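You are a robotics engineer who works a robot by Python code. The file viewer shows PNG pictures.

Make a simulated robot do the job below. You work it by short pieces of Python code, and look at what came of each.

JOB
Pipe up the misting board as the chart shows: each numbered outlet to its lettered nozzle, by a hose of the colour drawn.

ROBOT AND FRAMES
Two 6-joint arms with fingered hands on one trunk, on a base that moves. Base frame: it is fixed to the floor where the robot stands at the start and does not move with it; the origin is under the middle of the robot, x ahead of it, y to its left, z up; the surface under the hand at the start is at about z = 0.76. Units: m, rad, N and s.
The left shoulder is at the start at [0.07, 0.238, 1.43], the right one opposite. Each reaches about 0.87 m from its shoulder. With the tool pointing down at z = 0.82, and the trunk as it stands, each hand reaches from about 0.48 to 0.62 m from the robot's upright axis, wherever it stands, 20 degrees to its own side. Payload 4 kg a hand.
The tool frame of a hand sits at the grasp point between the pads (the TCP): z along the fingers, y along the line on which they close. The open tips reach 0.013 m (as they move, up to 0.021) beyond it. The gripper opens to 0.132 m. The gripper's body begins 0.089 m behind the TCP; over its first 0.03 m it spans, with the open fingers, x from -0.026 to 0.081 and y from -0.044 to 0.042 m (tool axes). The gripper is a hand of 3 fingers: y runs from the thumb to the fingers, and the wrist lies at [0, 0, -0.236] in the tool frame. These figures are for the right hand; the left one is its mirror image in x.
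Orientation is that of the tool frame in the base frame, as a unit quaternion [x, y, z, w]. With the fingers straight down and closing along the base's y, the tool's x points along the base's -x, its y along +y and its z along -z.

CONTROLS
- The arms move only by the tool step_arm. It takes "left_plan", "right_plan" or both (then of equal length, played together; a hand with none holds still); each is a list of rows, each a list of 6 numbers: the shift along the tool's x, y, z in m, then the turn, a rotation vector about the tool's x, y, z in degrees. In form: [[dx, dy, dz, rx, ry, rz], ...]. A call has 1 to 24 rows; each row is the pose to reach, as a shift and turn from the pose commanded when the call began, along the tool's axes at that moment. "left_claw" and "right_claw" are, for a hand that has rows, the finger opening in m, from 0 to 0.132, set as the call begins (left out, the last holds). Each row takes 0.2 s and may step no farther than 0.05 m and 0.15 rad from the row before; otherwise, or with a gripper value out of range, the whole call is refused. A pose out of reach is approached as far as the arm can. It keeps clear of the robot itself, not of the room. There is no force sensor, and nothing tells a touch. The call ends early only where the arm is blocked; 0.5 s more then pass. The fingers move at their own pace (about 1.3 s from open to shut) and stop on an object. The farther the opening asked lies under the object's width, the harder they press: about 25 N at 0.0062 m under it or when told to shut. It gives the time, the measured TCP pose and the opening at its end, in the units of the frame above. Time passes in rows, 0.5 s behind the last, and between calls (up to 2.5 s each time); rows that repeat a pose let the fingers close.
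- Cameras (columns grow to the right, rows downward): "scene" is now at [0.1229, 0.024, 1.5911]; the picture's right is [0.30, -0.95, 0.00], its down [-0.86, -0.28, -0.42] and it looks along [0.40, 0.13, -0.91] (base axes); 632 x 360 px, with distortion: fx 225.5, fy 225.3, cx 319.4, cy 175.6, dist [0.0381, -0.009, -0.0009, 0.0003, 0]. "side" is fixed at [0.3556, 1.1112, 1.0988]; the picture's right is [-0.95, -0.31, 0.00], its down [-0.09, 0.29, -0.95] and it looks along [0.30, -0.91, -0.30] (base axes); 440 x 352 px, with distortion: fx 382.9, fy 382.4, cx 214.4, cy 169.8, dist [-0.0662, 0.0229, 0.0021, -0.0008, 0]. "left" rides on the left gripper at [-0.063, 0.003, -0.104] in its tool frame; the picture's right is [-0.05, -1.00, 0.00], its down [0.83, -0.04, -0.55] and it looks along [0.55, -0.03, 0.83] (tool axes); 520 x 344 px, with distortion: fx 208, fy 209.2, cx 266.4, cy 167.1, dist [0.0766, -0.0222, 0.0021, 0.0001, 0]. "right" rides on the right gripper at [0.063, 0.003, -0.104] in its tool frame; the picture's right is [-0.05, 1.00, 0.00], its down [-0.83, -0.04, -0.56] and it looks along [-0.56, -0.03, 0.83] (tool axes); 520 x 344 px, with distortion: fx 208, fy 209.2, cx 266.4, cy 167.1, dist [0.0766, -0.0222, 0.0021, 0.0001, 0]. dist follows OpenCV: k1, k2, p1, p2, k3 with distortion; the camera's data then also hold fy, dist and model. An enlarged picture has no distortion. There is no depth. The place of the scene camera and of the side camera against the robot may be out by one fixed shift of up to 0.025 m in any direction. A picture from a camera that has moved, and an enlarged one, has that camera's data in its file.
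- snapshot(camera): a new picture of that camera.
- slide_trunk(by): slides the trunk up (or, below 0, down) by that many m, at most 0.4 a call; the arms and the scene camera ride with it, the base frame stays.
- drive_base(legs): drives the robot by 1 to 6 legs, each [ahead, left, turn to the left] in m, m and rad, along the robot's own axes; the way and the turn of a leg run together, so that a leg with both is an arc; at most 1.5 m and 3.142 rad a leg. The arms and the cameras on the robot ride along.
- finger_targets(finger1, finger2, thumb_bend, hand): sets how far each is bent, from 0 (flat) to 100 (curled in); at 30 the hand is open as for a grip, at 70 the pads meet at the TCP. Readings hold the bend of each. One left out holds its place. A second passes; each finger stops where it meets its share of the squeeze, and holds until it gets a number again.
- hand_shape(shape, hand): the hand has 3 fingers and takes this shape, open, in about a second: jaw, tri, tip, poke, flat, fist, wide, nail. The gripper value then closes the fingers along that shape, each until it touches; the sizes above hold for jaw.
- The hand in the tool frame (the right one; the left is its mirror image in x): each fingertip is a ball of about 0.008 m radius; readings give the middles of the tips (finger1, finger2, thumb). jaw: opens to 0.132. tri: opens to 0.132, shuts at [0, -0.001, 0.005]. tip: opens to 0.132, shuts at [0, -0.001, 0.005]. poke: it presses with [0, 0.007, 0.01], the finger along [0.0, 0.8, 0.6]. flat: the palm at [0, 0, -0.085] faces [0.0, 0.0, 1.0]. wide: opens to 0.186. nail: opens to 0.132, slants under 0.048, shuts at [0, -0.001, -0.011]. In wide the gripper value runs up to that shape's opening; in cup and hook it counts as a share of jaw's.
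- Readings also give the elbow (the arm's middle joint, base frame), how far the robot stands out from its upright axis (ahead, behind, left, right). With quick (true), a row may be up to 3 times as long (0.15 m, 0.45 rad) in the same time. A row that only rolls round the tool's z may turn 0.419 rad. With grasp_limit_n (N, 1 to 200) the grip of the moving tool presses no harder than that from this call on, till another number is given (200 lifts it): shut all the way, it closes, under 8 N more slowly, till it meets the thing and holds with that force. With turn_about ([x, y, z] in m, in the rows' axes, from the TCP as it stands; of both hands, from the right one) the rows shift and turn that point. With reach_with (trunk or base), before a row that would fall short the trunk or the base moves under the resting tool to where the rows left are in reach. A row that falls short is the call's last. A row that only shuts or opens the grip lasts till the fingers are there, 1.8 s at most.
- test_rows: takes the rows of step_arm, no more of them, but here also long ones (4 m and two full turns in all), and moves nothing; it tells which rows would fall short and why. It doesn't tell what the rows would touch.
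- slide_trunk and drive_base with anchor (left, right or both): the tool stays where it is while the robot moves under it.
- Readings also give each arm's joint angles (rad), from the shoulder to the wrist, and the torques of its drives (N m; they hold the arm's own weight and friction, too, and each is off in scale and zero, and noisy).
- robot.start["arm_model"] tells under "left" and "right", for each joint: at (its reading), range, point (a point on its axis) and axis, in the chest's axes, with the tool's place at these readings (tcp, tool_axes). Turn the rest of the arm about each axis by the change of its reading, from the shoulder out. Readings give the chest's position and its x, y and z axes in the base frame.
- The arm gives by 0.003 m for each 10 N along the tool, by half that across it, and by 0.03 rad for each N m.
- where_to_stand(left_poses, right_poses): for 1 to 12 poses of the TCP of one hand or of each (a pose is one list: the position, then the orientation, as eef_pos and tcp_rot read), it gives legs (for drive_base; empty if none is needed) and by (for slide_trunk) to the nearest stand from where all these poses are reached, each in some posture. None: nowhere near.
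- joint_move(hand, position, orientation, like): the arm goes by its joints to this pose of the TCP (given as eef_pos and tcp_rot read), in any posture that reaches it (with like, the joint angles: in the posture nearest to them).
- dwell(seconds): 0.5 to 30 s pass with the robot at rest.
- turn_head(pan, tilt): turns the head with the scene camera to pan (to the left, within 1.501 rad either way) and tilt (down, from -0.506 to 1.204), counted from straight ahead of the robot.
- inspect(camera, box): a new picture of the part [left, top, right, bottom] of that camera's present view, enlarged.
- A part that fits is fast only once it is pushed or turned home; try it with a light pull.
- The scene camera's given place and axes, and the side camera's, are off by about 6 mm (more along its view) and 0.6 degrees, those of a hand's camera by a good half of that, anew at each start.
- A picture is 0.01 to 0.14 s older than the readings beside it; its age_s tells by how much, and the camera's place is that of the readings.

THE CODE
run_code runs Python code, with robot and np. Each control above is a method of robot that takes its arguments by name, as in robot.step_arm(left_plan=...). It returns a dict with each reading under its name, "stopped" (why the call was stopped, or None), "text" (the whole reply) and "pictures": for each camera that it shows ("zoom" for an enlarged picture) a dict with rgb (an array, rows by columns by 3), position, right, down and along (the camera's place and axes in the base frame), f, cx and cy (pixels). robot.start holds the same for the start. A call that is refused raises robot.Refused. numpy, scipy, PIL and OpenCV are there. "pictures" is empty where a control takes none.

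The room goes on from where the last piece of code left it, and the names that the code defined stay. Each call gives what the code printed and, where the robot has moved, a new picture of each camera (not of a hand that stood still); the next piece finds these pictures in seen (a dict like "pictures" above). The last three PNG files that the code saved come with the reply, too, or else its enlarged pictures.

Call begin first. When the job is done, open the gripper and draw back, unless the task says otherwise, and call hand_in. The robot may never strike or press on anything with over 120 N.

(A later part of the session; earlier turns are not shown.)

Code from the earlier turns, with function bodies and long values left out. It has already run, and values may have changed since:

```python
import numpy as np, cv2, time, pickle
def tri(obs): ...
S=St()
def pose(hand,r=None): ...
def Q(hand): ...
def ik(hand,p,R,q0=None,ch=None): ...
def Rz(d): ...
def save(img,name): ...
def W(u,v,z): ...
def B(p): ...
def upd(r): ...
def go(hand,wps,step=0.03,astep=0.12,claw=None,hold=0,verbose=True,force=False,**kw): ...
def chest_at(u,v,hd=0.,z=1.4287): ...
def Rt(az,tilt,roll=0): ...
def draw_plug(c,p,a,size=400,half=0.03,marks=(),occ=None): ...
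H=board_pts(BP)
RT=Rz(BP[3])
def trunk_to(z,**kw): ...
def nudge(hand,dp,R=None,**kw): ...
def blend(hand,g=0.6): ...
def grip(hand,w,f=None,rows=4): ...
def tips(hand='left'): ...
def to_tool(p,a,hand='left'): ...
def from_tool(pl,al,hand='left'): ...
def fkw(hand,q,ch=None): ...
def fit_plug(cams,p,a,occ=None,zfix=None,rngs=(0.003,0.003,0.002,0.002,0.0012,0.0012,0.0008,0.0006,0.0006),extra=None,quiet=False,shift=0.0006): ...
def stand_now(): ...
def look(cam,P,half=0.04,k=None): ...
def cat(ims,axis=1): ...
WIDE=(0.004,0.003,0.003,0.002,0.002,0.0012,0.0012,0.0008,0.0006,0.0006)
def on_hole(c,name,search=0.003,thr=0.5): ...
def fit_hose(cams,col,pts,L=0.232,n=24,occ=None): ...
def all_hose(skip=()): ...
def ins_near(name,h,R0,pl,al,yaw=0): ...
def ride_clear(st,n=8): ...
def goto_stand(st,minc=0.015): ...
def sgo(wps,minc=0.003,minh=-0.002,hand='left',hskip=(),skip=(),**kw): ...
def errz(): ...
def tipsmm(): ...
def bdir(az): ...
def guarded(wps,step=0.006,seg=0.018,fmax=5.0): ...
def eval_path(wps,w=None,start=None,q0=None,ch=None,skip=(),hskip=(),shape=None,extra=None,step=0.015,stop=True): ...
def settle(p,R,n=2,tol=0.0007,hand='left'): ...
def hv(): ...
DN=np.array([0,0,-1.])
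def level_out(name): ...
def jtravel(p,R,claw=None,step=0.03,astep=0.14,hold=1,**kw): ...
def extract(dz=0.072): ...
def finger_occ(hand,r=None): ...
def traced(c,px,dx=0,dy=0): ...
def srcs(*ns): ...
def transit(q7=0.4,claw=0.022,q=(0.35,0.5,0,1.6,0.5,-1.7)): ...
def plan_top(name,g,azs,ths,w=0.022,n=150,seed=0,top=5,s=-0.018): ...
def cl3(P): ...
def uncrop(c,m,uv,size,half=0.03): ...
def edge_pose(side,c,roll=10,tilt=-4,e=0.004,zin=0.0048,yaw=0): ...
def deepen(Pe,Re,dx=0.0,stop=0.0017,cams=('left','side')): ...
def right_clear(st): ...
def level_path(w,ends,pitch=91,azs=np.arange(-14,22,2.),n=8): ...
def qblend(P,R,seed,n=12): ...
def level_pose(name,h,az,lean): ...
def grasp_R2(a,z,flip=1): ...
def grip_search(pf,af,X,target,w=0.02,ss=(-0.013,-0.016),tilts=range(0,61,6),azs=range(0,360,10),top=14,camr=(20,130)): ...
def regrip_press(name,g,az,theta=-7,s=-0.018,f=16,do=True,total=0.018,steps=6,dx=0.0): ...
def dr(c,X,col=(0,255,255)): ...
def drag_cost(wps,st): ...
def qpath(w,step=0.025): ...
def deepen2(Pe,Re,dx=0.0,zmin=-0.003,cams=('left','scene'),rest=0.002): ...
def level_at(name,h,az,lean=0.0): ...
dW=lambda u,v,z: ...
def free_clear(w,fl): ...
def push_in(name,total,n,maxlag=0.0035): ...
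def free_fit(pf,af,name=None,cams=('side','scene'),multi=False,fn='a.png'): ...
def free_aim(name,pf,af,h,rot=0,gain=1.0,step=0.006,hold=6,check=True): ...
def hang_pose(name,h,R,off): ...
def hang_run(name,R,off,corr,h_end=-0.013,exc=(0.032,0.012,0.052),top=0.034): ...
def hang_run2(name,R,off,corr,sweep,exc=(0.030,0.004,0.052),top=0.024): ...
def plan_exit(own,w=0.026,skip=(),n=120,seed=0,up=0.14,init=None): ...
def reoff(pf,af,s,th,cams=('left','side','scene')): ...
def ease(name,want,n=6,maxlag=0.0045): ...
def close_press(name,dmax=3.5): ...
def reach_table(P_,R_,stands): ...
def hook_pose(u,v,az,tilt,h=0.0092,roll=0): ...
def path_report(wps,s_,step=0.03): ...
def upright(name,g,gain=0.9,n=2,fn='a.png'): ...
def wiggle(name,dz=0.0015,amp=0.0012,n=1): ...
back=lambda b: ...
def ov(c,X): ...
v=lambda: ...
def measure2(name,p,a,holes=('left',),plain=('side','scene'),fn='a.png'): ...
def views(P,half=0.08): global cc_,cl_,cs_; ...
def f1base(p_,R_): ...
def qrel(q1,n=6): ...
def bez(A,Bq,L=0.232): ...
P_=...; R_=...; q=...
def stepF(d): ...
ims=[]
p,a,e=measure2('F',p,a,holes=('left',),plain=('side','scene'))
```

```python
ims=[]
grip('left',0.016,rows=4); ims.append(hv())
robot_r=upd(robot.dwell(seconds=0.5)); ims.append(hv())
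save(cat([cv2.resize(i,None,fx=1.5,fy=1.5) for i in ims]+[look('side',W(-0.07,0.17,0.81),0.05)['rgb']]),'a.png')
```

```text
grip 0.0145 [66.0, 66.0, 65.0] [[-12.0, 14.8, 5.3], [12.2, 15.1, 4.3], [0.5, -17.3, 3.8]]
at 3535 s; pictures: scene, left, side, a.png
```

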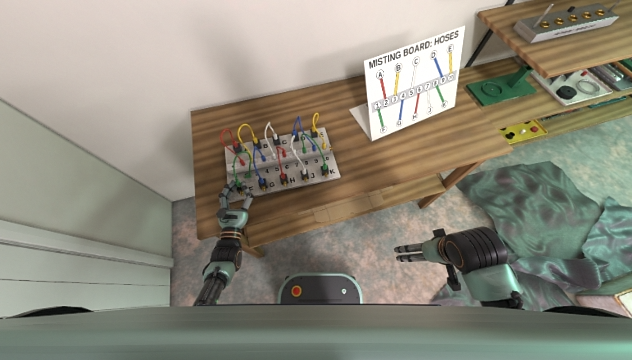

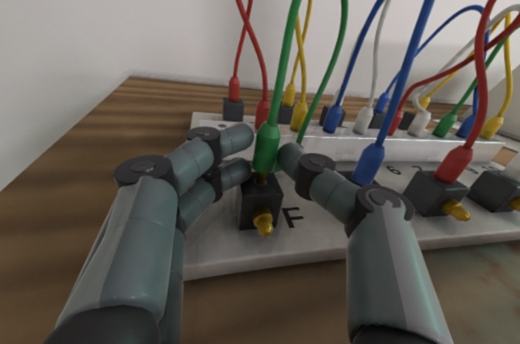

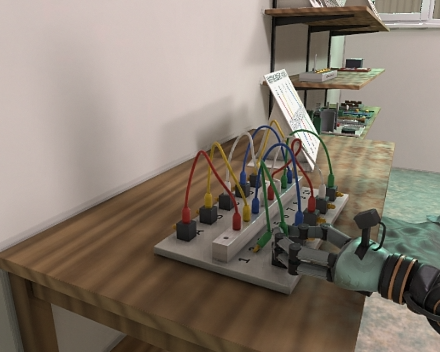

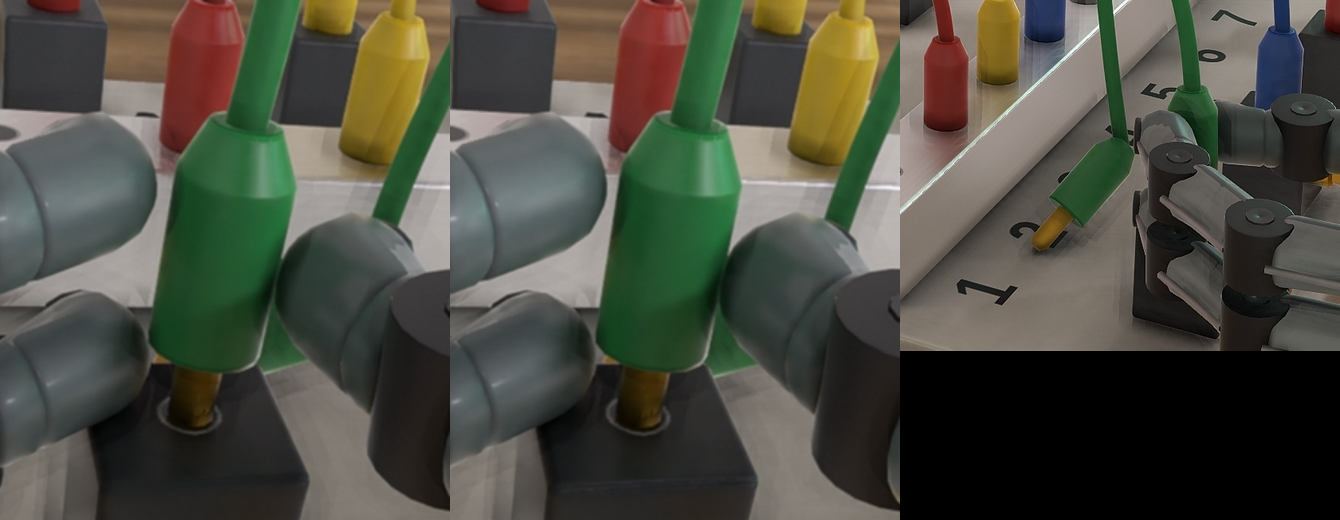

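```python
def stF():
    global p,a
    oc=finger_occ('left'); c,n=on_hole(look('left',H['F']+[0,0,0.017],0.04),'F'); cs=[c,look('side',H['F']+[0,0,0.02],0.035)]
    def ex(P,A): t=(H['F'][2]-0.001-P[2])/A[2]; return (P+A*t-H['F'])[:2]/0.0004
    p,a=fit_plug(cs,p,a,occ=oc,rngs=WIDE,shift=0.0004,extra=ex,quiet=True)
    print(S.r['t'],'gap',round((p[2]-H['F'][2])*1000,1),'axis',np.round(a@RT,3),S.inl); return cat([draw_plug(c_,p,a,330,occ=oc) for c_ in S.fc],0)
ims=[stF()]
grip('left',0.023,rows=4); ims.append(stF())
upd(robot.dwell(seconds=4)); ims.append(stF())
upd(robot.dwell(seconds=6)); ims.append(stF())
save(cat(ims),'a.png')
```

```text
3534.9 gap 9.8 axis [-0.075  0.041 -0.996] [(42, 65), (20, 21)]
grip 0.0226 [63.0, 62.0, 63.0] [[-12.4, 18.3, 5.7], [12.1, 20.6, 4.7], [0.0, -20.4, 4.7]]
3536.6 gap 10.0 axis [-0.067  0.039 -0.997] [(46, 68), (26, 26)]
3540.6 gap 10.0 axis [-0.067  0.038 -0.997] [(47, 68), (26, 26)]
3546.6 gap 10.0 axis [-0.067  0.037 -0.997] [(46, 68), (25, 26)]
at 3547 s; pictures: scene, left, side, a.png
```

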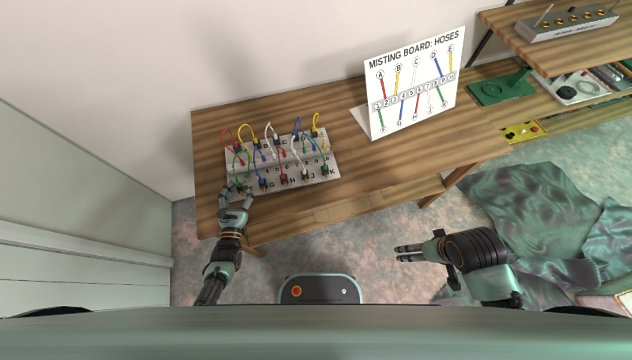

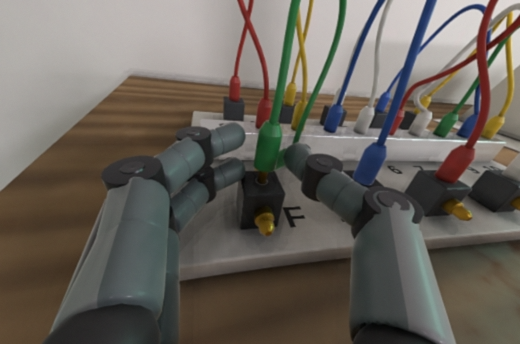

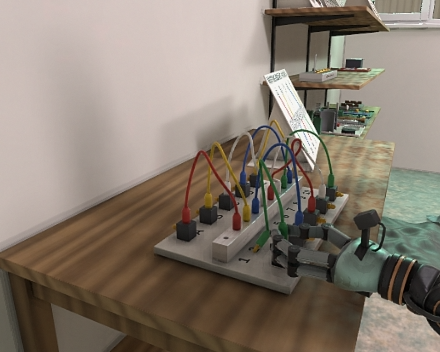

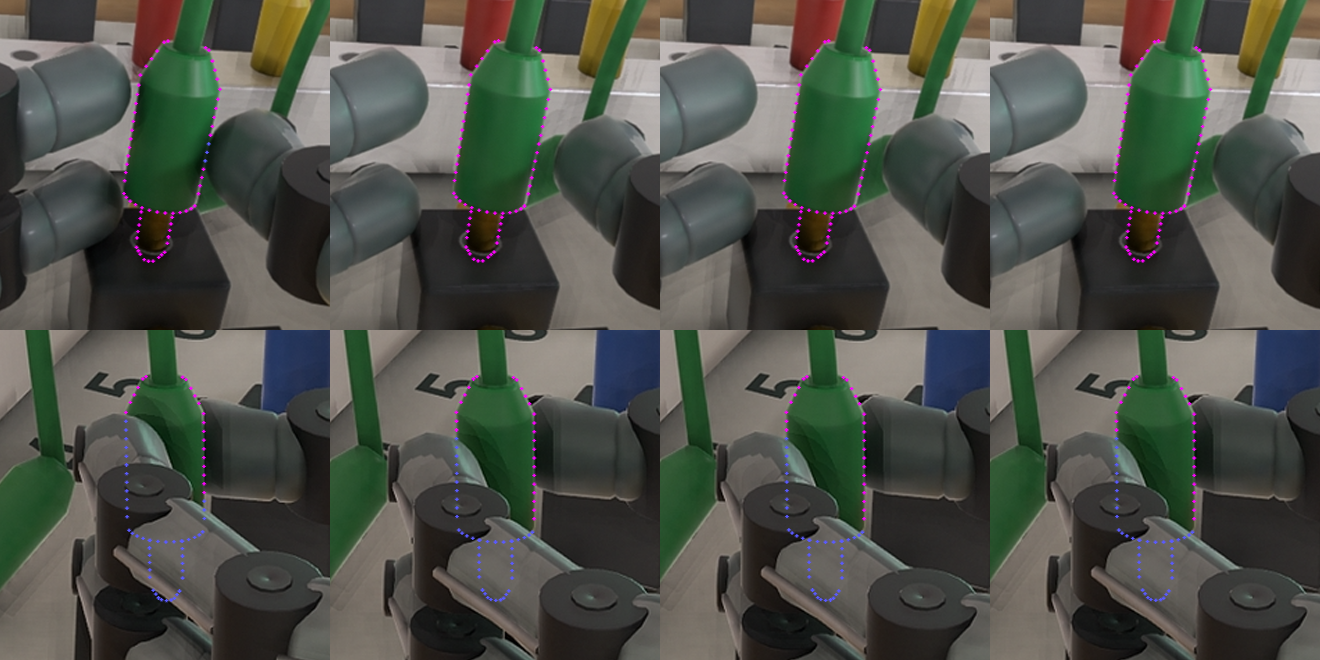

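```python
grip('left',0.028,rows=3)
nudge('left',[0,0,0.003],step=0.002,hold=1,verbose=False)
cs_,cc_,cl_=level_out('F')
save(cat([cs_['rgb'],cc_['rgb'],cl_['rgb']]),'a.png')
```

```text
grip 0.0273 [62.0, 62.0, 61.0] [[-12.4, 21.4, 5.9], [12.5, 22.2, 5.5], [-0.3, -22.3, 4.2]]
lag 0.0021114191258137425
at 3552 s; pictures: scene, left, side, a.png
```

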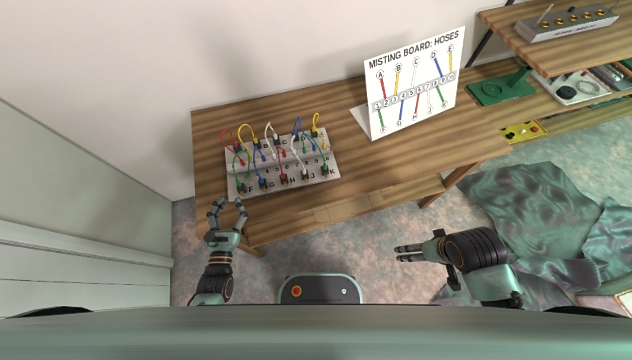

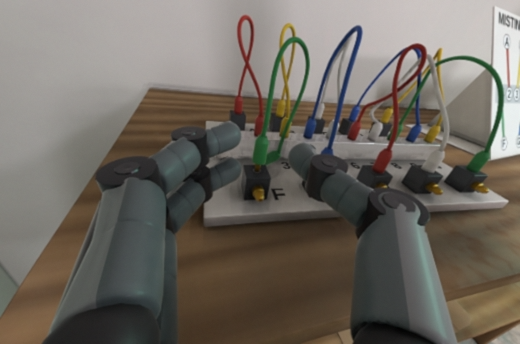

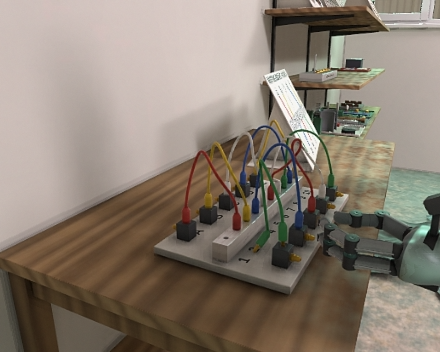

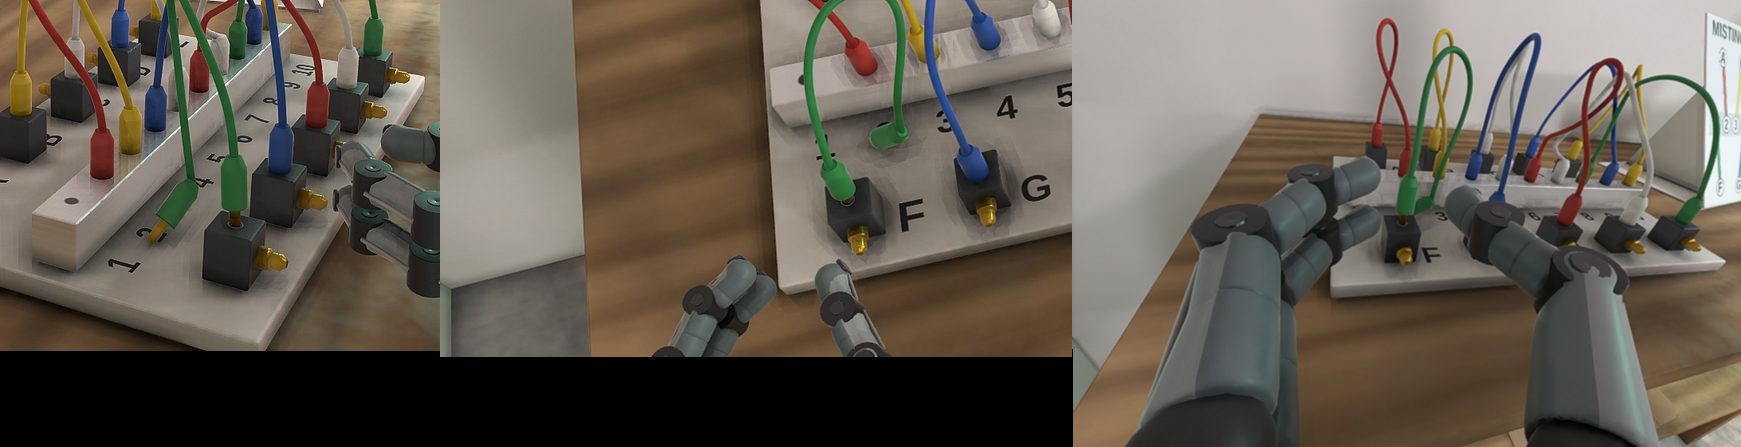

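```python
P=W(-0.07,0.16,0.855)
cs_=look('side',P,0.09); cc_=look('scene',P,0.09); cl_=look('left',P,0.09)
save(cat([cs_['rgb'],cc_['rgb'],cl_['rgb']]),'a.png')
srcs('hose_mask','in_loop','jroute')
```

```text
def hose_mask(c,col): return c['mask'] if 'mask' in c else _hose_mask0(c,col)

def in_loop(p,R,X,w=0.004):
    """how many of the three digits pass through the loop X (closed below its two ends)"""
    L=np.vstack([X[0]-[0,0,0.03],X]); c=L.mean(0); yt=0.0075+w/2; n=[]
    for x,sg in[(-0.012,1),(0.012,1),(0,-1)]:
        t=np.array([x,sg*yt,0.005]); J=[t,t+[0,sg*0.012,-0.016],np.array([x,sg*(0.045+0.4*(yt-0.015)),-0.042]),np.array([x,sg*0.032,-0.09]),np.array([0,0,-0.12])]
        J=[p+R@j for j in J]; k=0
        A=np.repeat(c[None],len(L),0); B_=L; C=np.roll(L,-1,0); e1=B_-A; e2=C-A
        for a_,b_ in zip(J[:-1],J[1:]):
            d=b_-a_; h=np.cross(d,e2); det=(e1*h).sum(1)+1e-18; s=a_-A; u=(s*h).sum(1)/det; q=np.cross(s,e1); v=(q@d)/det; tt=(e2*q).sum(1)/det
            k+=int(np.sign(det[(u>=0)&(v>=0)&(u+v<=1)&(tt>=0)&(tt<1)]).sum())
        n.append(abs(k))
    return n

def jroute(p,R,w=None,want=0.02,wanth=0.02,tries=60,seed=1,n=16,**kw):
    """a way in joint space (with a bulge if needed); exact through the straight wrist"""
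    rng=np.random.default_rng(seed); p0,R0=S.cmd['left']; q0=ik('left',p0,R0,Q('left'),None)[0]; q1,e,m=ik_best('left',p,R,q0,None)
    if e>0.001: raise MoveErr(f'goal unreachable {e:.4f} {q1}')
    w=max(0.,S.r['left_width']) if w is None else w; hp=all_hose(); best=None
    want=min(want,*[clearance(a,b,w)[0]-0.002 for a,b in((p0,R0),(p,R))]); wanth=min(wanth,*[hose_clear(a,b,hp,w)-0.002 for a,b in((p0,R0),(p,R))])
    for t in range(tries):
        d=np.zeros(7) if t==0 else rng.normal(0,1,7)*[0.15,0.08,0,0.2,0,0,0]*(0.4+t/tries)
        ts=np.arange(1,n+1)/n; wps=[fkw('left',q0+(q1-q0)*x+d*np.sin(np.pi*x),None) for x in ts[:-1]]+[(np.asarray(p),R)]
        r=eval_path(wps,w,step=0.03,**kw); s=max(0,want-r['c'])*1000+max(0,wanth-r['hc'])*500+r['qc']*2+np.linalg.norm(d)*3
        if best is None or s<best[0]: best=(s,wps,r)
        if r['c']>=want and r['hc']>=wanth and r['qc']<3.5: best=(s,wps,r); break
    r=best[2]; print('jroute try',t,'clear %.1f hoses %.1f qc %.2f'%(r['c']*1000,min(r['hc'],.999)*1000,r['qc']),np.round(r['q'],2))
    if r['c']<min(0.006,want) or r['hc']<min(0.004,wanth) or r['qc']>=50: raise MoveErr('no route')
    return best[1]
at 3552 s; pictures: a.png
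```

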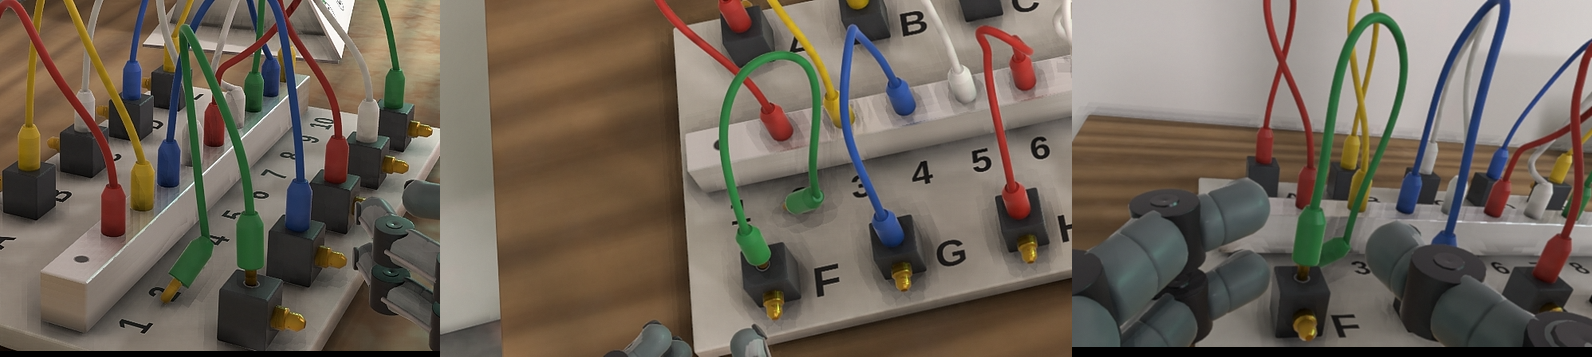

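```python
c1=traced(cs_,[(249,212),(243,170),(228,115),(207,60),(188,29),(184,50),(189,110),(198,175),(206,238)])
c2=traced(cc_,[(743,229),(731,180),(726,130),(733,90),(755,63),(780,55),(805,68),(816,110),(814,160),(813,192)],dx=440)
c3=traced(cl_,[(1314,208),(1320,160),(1330,100),(1350,45),(1378,18),(1397,40),(1393,85),(1372,140),(1355,200),(1345,242)],dx=1072)
Pr,e=tri([(cs_,(206,238)),(cc_,(813-440,192)),(cl_,(1345-1072,242))]); Pa,e2=tri([(cs_,(187,29)),(cc_,(778-440,55)),(cl_,(1378-1072,18))]); print(B(Pr),e,B(Pa),e2)
A0=p-a*0.028; X0=bez(A0,Pr)
X=fit_hose([c1,c2,c3],'green',np.vstack([X0[::4],X0[-1:]])); print(np.round(B(X[::6]),3))
save(cat([ov(cs_,X),ov(cc_,X),ov(cl_,X)]),'a.png')
HOSES['cur']=X; pF,aF=p.copy(),a.copy()
out=plan_top('F',0.010,[120,135,150,165],[-8,-12],s=-0.018,top=8)
```

```text
[-0.0575  0.1388  0.806 ] [0.0005, 0.0006, 0.0009] [-0.0365  0.1287  0.9214] [0.0021, 0.007, 0.0082]
[[-0.092  0.175  0.844]
 [-0.082  0.168  0.873]
 [-0.069  0.161  0.9  ]
 [-0.052  0.147  0.921]
 [-0.035  0.124  0.915]
 [-0.033  0.115  0.886]
 [-0.041  0.121  0.857]
 [-0.05   0.131  0.83 ]]
0 az 135 th -8 hoses 8.8 (end 11.1) clear 17.4 via [0.    0.    0.045] [0.    0.    0.135] loop 0
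1 az 135 th -12 hoses 8.8 (end 10.8) clear 16.8 via [0.    0.    0.045] [0.    0.    0.135] loop 0
2 az 150 th -8 hoses 7.5 (end 10.4) clear 16.9 via [-0.001 -0.008  0.06 ] [-0.001  0.001  0.135] loop 0
3 az 150 th -12 hoses 7.4 (end 10.0) clear 16.3 via [-0.006 -0.003  0.033] [0.001 0.    0.135] loop 0
4 az 120 th -8 hoses 7.7 (end 10.3) clear 17.7 via [-0.005  0.021  0.042] [0.007 0.03  0.135] loop 0
5 az 120 th -12 hoses 7.8 (end 10.3) clear 17.1 via [-0.024  0.021  0.05 ] [0.024 0.012 0.135] loop 0
6 az 165 th -8 hoses 6.1 (end 9.6) clear 16.6 via [-0.001 -0.009  0.041] [-0.     0.     0.135] loop 0
7 az 165 th -12 hoses 5.8 (end 9.2) clear 15.5 via [-0.01  -0.006  0.06 ] [-0.001 -0.001  0.135] loop 0
at 3552 s; pictures: a.png
```

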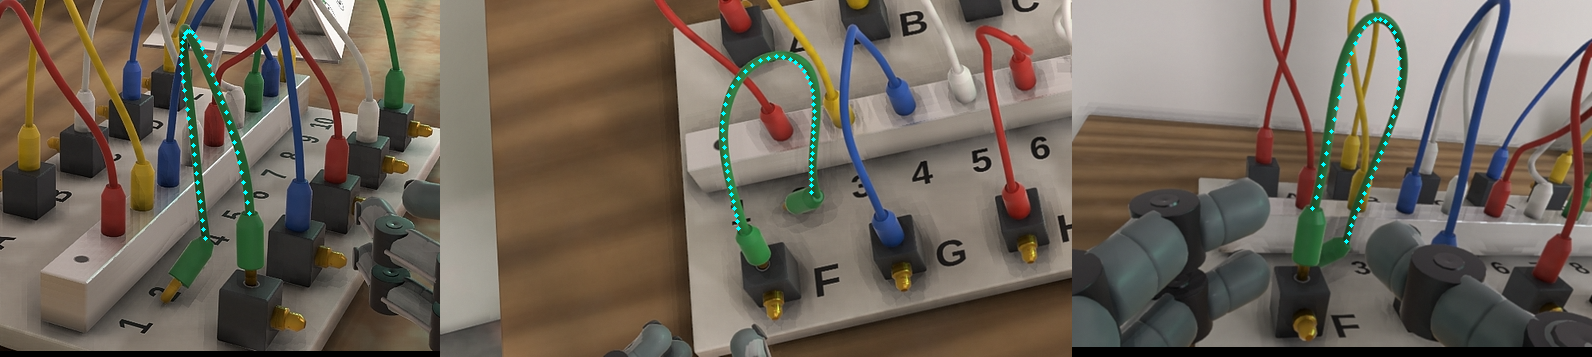

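```python
o=out[0]; hp=all_hose()
pg,Rg=o[5],o[6]; Hc=H['F']
def turned(t,dz): return (Hc+Rz(t)@(pg-Hc)+[0,0,dz],Rz(t)@Rg)
wps=o[7]+[(pg,Rg),turned(0,0.05),turned(40,0.05),turned(85,0.05),turned(85,-0.012)]
res=[path_report(wps,(u,v,hd,z),step=0.06) for u in(-0.55,-0.60,-0.64) for v in(-0.12,-0.04,0.04) for hd in(0,-16) for z in(1.36,)]
res.sort(key=lambda t:t[0])
for r in res[:8]: print(r)
p0,R0=S.cmd['left']
sgo([(W(-0.19,0.22,0.91),R0),(W(-0.19,0.25,0.96),Rt(-30,85))],step=0.02,hold=1)
```

```text
(0.0, (-0.55, -0.04, -16, 1.36), array([-0.25,  0.29,  0.  ,  1.9 ,  0.17, -1.79, -1.96]), array([-0.18,  0.85,  0.  ,  2.22,  0.88, -1.5 , -0.49]), np.float64(0.186), np.float64(0.101))
(0.0, (-0.6, -0.04, -16, 1.36), array([-0.08,  0.29,  0.  ,  1.75,  0.18, -1.8 , -2.04]), array([ 0.  ,  0.7 ,  0.  ,  2.05,  0.79, -1.53, -0.55]), np.float64(0.186), np.float64(0.101))
(0.0, (-0.64, -0.12, -16, 1.36), array([-0.05,  0.52,  0.  ,  1.55,  0.41, -1.64, -2.14]), array([ 0.  ,  0.96,  0.  ,  1.84,  1.02, -1.42, -0.55]), np.float64(0.186), np.float64(0.101))
(0.0, (-0.64, -0.04, -16, 1.36), array([ 0.05,  0.29,  0.  ,  1.6 ,  0.17, -1.85, -2.11]), array([ 0.14,  0.61,  0.  ,  1.9 ,  0.71, -1.54, -0.6 ]), np.float64(0.186), np.float64(0.101))
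(np.float64(0.26), (-0.6, -0.12, -16, 1.36), array([-0.24,  0.56,  0.  ,  1.69,  0.44, -1.61, -2.05]), array([-0.14,  1.22,  0.  ,  1.99,  1.18, -1.35, -0.45]), np.float64(0.186), np.float64(0.101))
(np.float64(0.73), (-0.64, -0.12, 0, 1.36), array([ 0.31,  0.1 ,  0.  ,  1.31,  0.01, -1.94, -2.45]), array([ 0.43,  0.26,  0.  ,  1.61,  0.37, -1.53, -0.94]), np.float64(0.186), np.float64(0.101))
(np.float64(1.0), (-0.6, -0.12, 0, 1.36), array([ 0.18,  0.11,  0.  ,  1.49,  0.03, -1.98, -2.41]), array([ 0.31,  0.31,  0.  ,  1.78,  0.44, -1.58, -0.93]), np.float64(0.186), np.float64(0.101))
(np.float64(1.06), (-0.55, -0.12, 0, 1.36), array([ 0.02,  0.13,  0.  ,  1.68,  0.05, -1.98, -2.36]), array([ 0.16,  0.39,  0.  ,  1.97,  0.55, -1.61, -0.9 ]), np.float64(0.186), np.float64(0.101))
left B [-0.191   0.2489  0.9589] err mm [-1.  -1.1 -1.1] deg [ 0.03 -0.2   0.09] w 0.0273 q [-0.91  0.62  0.    1.94  0.48  0.51  1.54]
at 3554 s; pictures: scene, left, side
```

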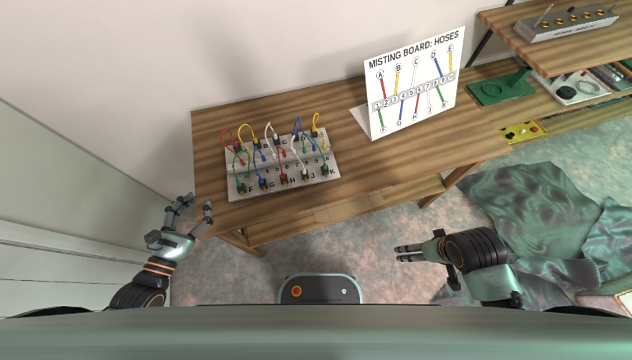

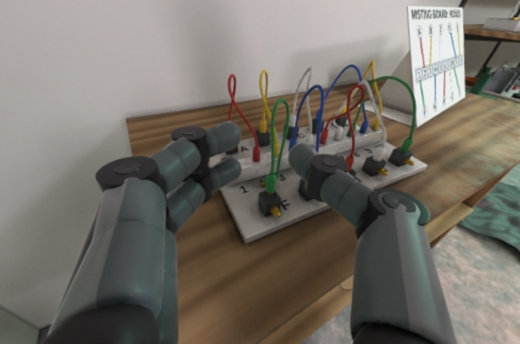

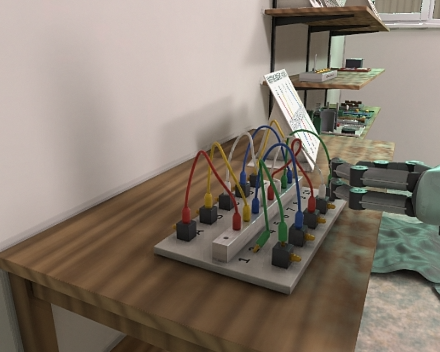

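```python
jtravel(W(-0.15,0.29,1.01),Rt(-25,35),claw=0.022)
goto_stand((-0.61,-0.04,-16,1.36))
q=ik('left',*o[7][0],[-0.08,0.6,0,2.0,0.7,-1.7,-1.9],None); print(q)
P_,R_=o[7][0][0]+dW(-0.02,0.02,0.03),o[7][0][1]
qq=ik('left',P_,R_,q[0],None)[0]; print(np.round(qq,2))
transit(q7=0.0,q=tuple(qq[:6]))
transit(q7=qq[6],q=tuple(qq[:6]))
print(stand_now(),np.round(Q('left'),2))
```

```text
Traceback (most recent call last):
  File "code680", line 1, in <module>
    jtravel(W(-0.15,0.29,1.01),Rt(-25,35),claw=0.022)
    ~~~~~~~^^^^^^^^^^^^^^^^^^^^^^^^^^^^^^^^^^^^^^^^^^
  File "code165", line 4, in jtravel
    try: return go('left',jroute(p,R,max(claw or 0,S.r['left_width'],0),**kw),claw=claw,step=step,astep=astep,hold=hold)
                          ~~~~~~^^^^^^^^^^^^^^^^^^^^^^^^^^^^^^^^^^^^^^^^^^^^^
  File "code163", line 5, in jroute
    if e>0.001: raise MoveErr(f'goal unreachable {e:.4f} {q1}')
                ^^^^^^^^^^^^^^^^^^^^^^^^^^^^^^^^^^^^^^^^^^^^^^^
MoveErr: goal unreachable 0.0382 [-0.6847  1.5711  0.      2.4089  0.4108 -0.914   2.7472]
at 3554 s; pictures: none, as the robot has not moved
```

```python
q=ik('left',*o[7][0],[-0.08,0.6,0,2.0,0.7,-1.7,-1.9],chest_at(-0.61,-0.04,-16,1.36))[0]; print(np.round(q,2))
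for qq in [(-0.1,0.7,0,2.05,0.78,-1.7,1.5),(0.0,0.7,0,2.05,0.78,-1.7,1.5),(0.1,0.7,0,1.95,0.78,-1.7,1.5),(0.0,0.6,0,2.05,0.6,-1.6,1.5)]:
    f=fkw('left',np.array(qq),None); print(qq,B(f[0]),np.round(f[1][:,2]@RT,2))
```

```text
[ 0.04  0.67  0.    2.01  0.77 -1.81 -1.82]
(-0.1, 0.7, 0, 2.05, 0.78, -1.7, 1.5) [-0.1382  0.2605  0.9431] [ 0.08 -0.12 -0.99]
(0.0, 0.7, 0, 2.05, 0.78, -1.7, 1.5) [-0.0997  0.2492  0.9785] [ 0.18 -0.15 -0.97]
(0.1, 0.7, 0, 1.95, 0.78, -1.7, 1.5) [-0.0618  0.2609  0.9912] [ 0.21 -0.14 -0.97]
(0.0, 0.6, 0, 2.05, 0.6, -1.6, 1.5) [-0.0685  0.2349  0.9756] [ 0.33 -0.14 -0.93]
at 3554 s; pictures: none, as the robot has not moved
```

```python
trunk_to(1.40)
qq=(-0.05,0.7,0,2.05,0.78,-1.7)
transit(q7=1.2,q=qq)
print(ride_clear((-0.61,-0.04,-16,1.40)))
goto_stand((-0.61,-0.04,-16,1.40))
transit(q7=-1.8,q=qq)
print(stand_now(),np.round(Q('left'),2))
```

```text
chest z 1.3992
transit [-0.1174  0.255   0.9982]
jroute try 0 clear 117.8 hoses 53.3 qc 1.02 [-0.05  0.7   0.    2.05  0.78 -1.7   1.2 ]
left B [-0.1183  0.2546  0.9987] err mm [-0.9 -0.3  0.5] deg [-0.15 -0.   -0.29] w 0.0218 q [-0.06  0.7   0.    2.06  0.78 -1.69  1.2 ]
[np.float64(0.15910735828746084), np.float64(0.07196493827753632)]
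base B [-0.6153 -0.0413] hd -16.36
transit [-0.1081  0.1701  1.0017]
jroute try 0 clear 160.2 hoses 73.5 qc 0.00 [-0.05  0.7   0.    2.05  0.78 -1.7  -1.8 ]
left B [-0.1095  0.1704  1.003 ] err mm [-1.4  0.3  1.3] deg [-0.2   0.07 -0.25] w 0.0218 q [-0.05  0.7   0.    2.06  0.78 -1.7  -1.8 ]
(np.float64(-0.6153316294710468), np.float64(-0.04086018054078315), np.float64(-16.3566004241699), np.float64(1.4031)) [-0.05  0.7   0.    2.06  0.78 -1.7  -1.8 ]
at 3568 s; pictures: scene, right, left, side
```

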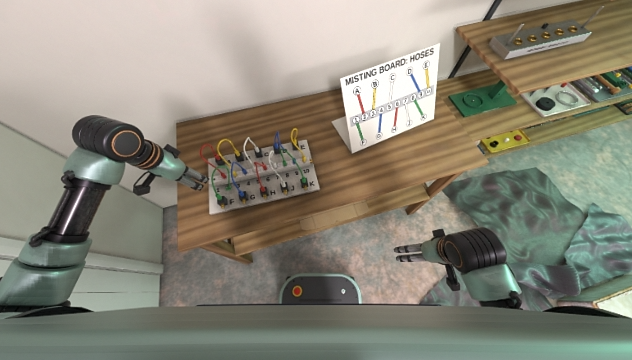

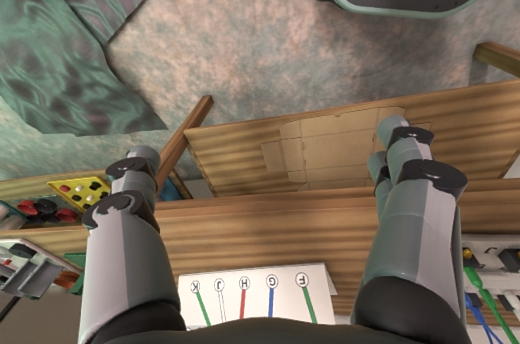

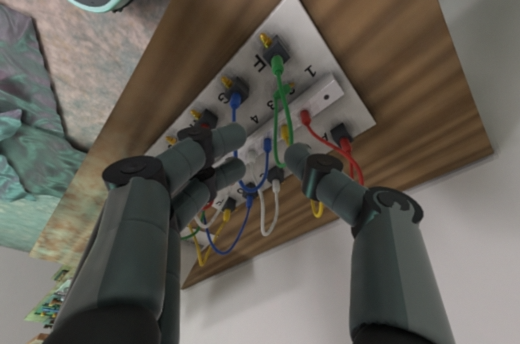

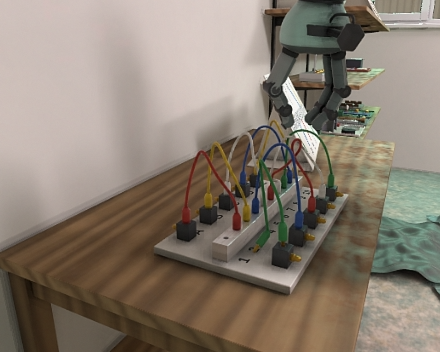

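```python
pg,Rg=o[5],o[6]; sh=(pF-aF*0.018)-(H['F']+[0,0,0.028]); print(sh@RT*1000)
ap=[(pg+sh+bdir(135)*0.02+[0,0,0.135],Rg),(pg+sh+bdir(135)*0.008+[0,0,0.045],Rg),(pg+sh+[0,0,0.012],Rg)]
r=eval_path(ap+[(pg+sh,Rg)],w=0.024,skip=('F',)); print(r['c'],r['hc'],r['qc'],np.round(r['q'],2))
go('left',ap[0],step=0.015,hold=1,claw=0.025); blend('left',0.8)
print('lag',guarded(ap[1:2],step=0.012,seg=0.05))
go('left',ap[2],step=0.008,hold=2,verbose=False); settle(*ap[2],n=1)
p,a=pF.copy(),aF.copy(); ims=[stF()]
pl,al=to_tool(p,a); print('grip point in tool',np.round((pl-al*0.018)*1000,1),np.round(al,3))
save(cat(ims),'a.png')
```

```text
[ 2.5732 -1.1598 -0.0315]
0.01697245076684247 0.008750292022161857 0 [-0.01  0.39  0.    1.56  0.47 -1.43 -2.13]
left B [-0.107   0.1937  0.9737] err mm [-2.1  2.1  0.2] deg [-0.12  0.12 -0.06] w 0.0237 q [-0.07  0.7   0.    1.97  0.76 -1.67 -1.85]
lag 0.002898341860496964
3574.0 gap 10.8 axis [-0.076  0.027 -0.997] [(45, 64), (50, 70)]
grip point in tool [-1.4  1.3 16.4] [-0.211  0.036  0.977]
at 3574 s; pictures: scene, left, side, a.png
```

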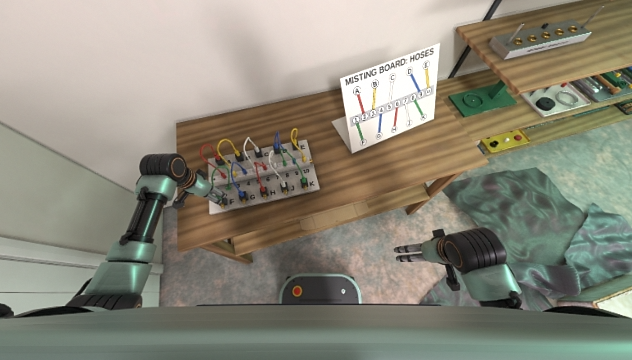

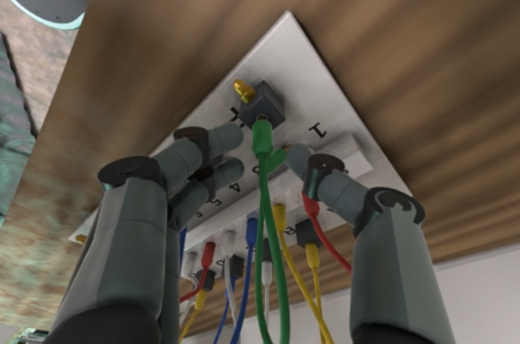

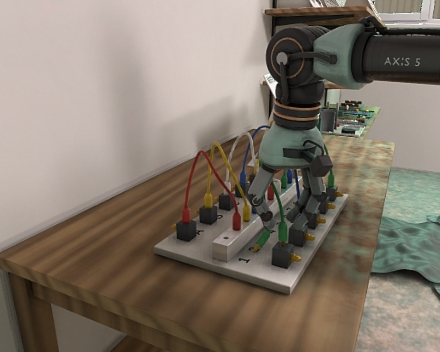

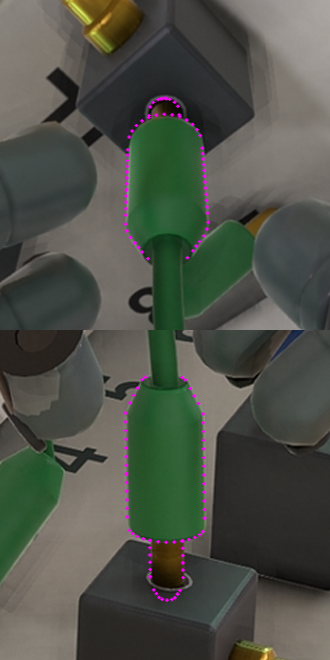

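```python
tgt=np.array([0,0.002,0.0045]); s_=-0.0168; ims=[]
for i in range(4):
    pl,al=to_tool(p,a); off=pl+al*s_-tgt; print('off',np.round(off*1000,1))
    if i>0 and np.linalg.norm(off[:2])<0.0006 and abs(off[2])<0.0012 or i==3: break
    nudge('left',pose('left')[1]@off,step=0.005,hold=3,verbose=False); ims.append(stF())
save(cat(ims),'a.png')
```

```text
off [-1.6 -0.6 13.1]
3575.3 gap 10.9 axis [-0.068  0.023 -0.997] [(37, 62), (56, 70)]
off [-0.2 -1.4 -0.7]
3576.2 gap 10.8 axis [-0.075  0.03  -0.997] [(42, 62), (58, 70)]
off [1.4 0.3 0.5]
3577.1 gap 10.4 axis [-0.076  0.04  -0.996] [(43, 62), (59, 70)]
off [-0.1  0.4  0.6]
at 3577 s; pictures: scene, left, side, a.png
```

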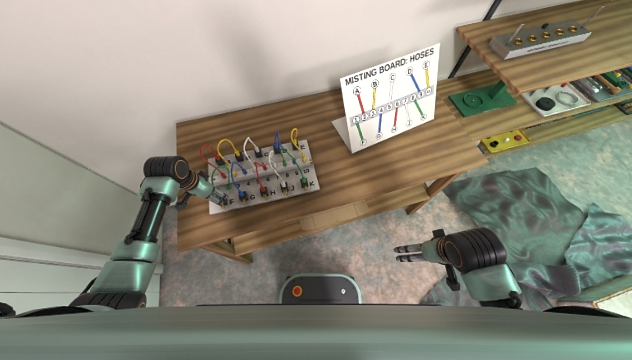

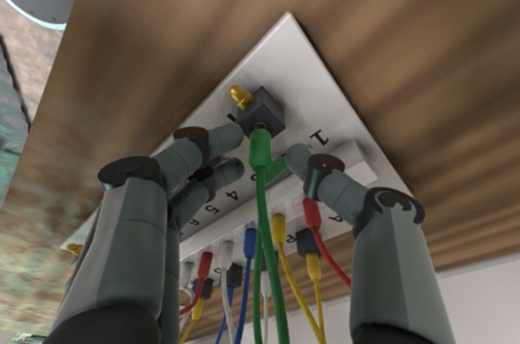

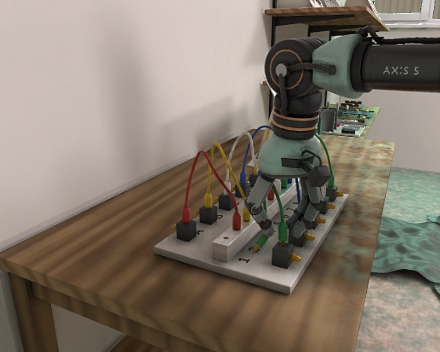

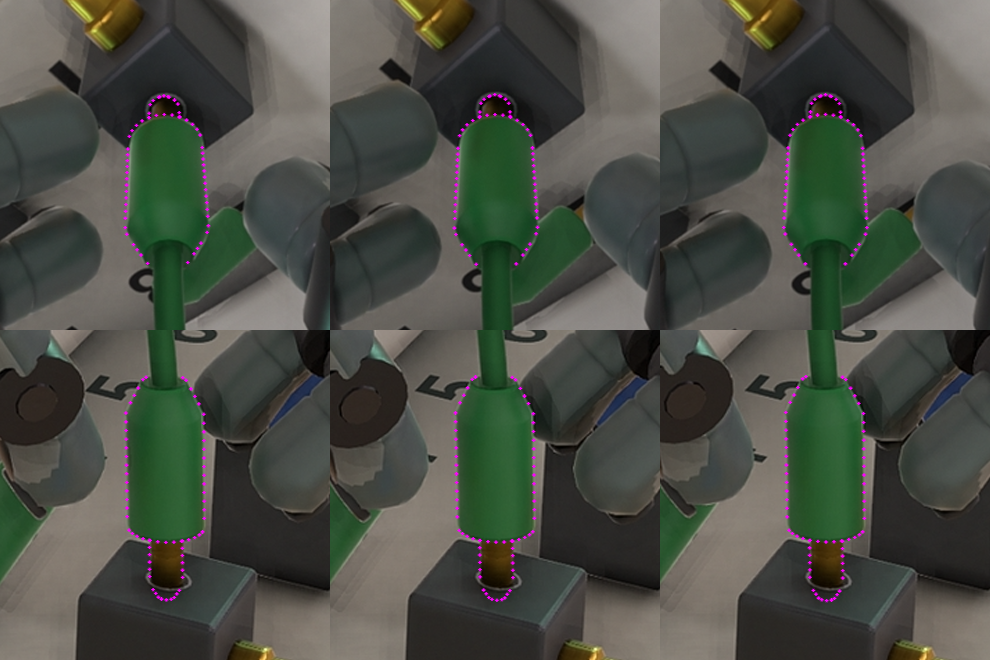

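```python
grip('left',0,f=8,rows=7)
i0=stF(); S.pl,S.al=to_tool(p,a); print(np.round(S.pl*1000,1),np.round(S.al,3),'grip point',np.round((S.pl-S.al*0.0168)*1000,1))
save(cat([i0,hv()]),'a.png')
```

```text
grip 0.0028 [68.0, 69.0, 69.0] [[-12.2, 11.0, 5.1], [12.2, 8.5, 5.7], [0.0, -11.8, 3.3]]
3579.3 gap 9.9 axis [-0.062  0.055 -0.997] [(30, 43), (40, 55)]
[-3.7  4.  22. ] [-0.222  0.007  0.975] grip point [0.1 3.9 5.6]
at 3579 s; pictures: scene, left, side, a.png
```

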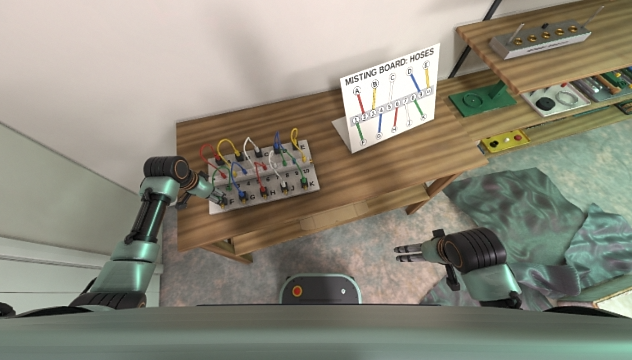

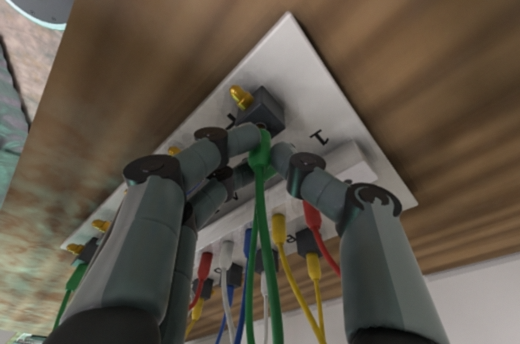

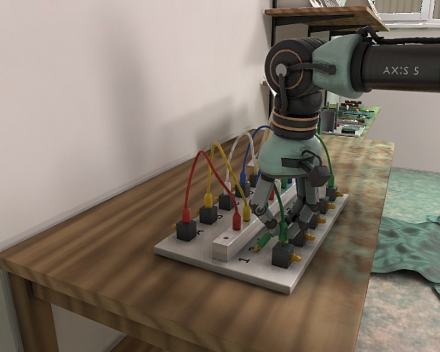

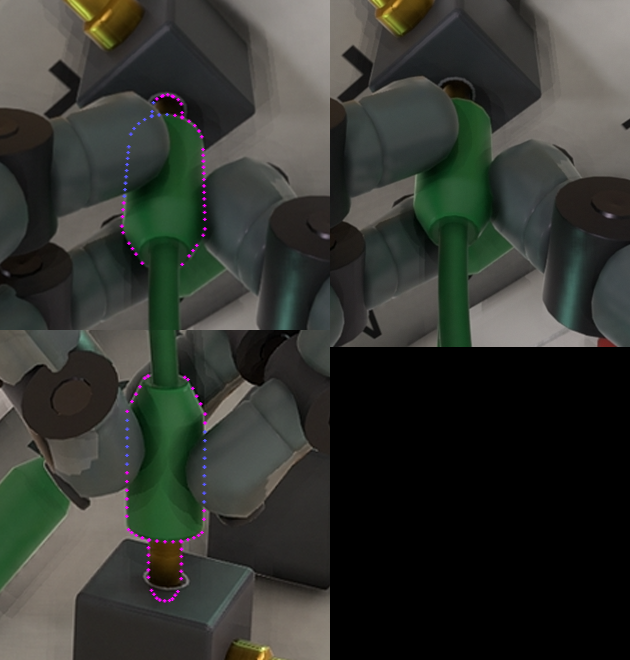

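```python
p,a=extract(0.05)
print('grip point',np.round((S.pl-S.al*0.0168)*1000,1),tipsmm())
P_,R_=ins_near('F',0.046,pose('left')[1],S.pl,S.al)
go('left',(P_,R_),step=0.005,astep=0.04,hold=3)
views(W(-0.07,0.16,0.85),0.08)
```

```text
plug B [-0.094   0.1759  0.867 ] axis [-0.075  0.059 -0.995] inl [(47, 55), (25, 42), (3, 6)] shift [[-0.1, -0.0], [0.1, -0.0]]
tool p [-4.4  2.9 20.7] a [-0.2323  0.013   0.9726] theta 13.5 z at x=0: 2.1
tips s [-13.3 -18.4 -18.1] r [13.9 14.  14.5]
grip point [-0.5  2.7  4.4] [[-12.2, 11.0, 5.1], [12.2, 8.5, 5.7], [0.0, -11.8, 3.3]]
left B [-0.0932  0.1784  0.8874] err mm [0.2 0.1 0.1] deg [0.37 0.04 0.24] w 0.0023 q [-0.11  0.52  0.    1.77  0.6  -1.42 -2.02]
at 3588 s; pictures: scene, left, side, a.png
```

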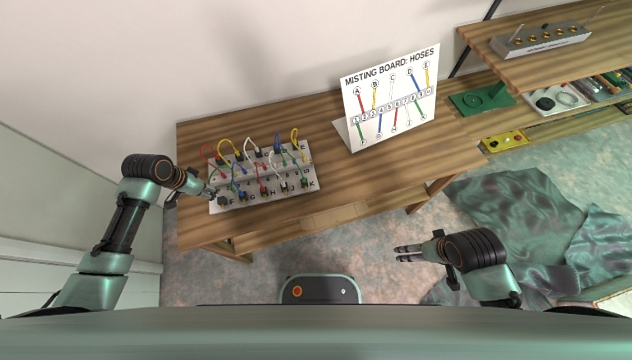

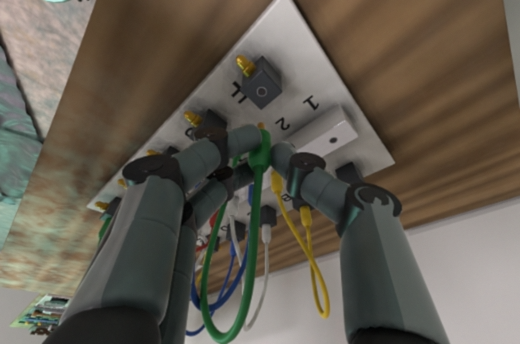

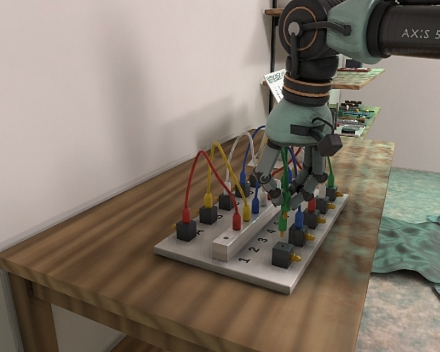

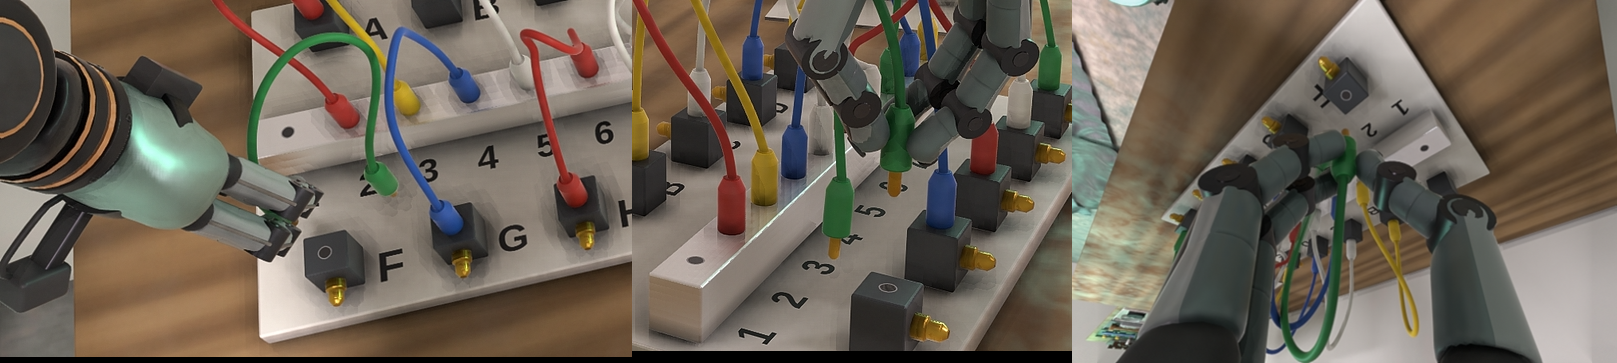

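```python
Pf,e=tri([(cs_,(202,258)),(cc_,(393,194))]); print(B(Pf),e)
pf,af=free_fit(Pf+[0,0,0.014],DN,cams=('side','scene'),multi=True,fn=None)
ph,ah=from_tool(S.pl,S.al); d=(pf-ph)@RT; hd=np.degrees(np.arctan2(d[1],d[0])); print(hd,np.hypot(*d[:2]))
rot=38-hd; p0,R0=S.cmd['left']
wps=[(Hc+Rz(t)@(p0-Hc),Rz(t)@R0) for t in np.linspace(0,rot,7)[1:]]
r=eval_path(wps+[(wps[-1][0]-[0,0,0.054],wps[-1][1])],w=0.003,skip=('F',)); print(r['c'],r['hc'],r['qc'],np.round(r['q'],2))
if r['c']>0.002 and r['hc']>0.003:
    go('left',wps,step=0.01,astep=0.07,hold=5)
    pf,af=free_fit(Hc+Rz(rot)@(pf-Hc),DN,cams=('side','scene'),multi=True,fn='b.png')
    views(W(-0.07,0.19,0.85),0.08)
```

```text
[-0.0584  0.1342  0.7906] [0.0033, 0.0033]
t 3585.0 free tip [-0.0565  0.1449  0.7945] axis [ 0.107  0.307 -0.946] free-held [ 36.8 -35.8 -58.5] [(12, 72), (32, 57)] 
-44.176802617985736 0.051372323567672476
0.009326515545719179 0.015624964678458265 0 [-0.05  0.22  0.    1.63  0.03 -1.44 -0.66]
left B [-0.0977  0.1778  0.8873] err mm [-0.8 -0.4 -0. ] deg [ 0.09  0.22 -0.29] w 0.0028 q [-0.05  0.26  0.    1.8   0.07 -1.61 -0.65]
t 3594.2 free tip [-0.0468  0.2049  0.7941] axis [ 0.043 -0.011 -0.999] free-held [ 48.6  29.2 -58. ] [(6, 68), (16, 39)]
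at 3594 s; pictures: scene, left, side, b.png, a.png
```

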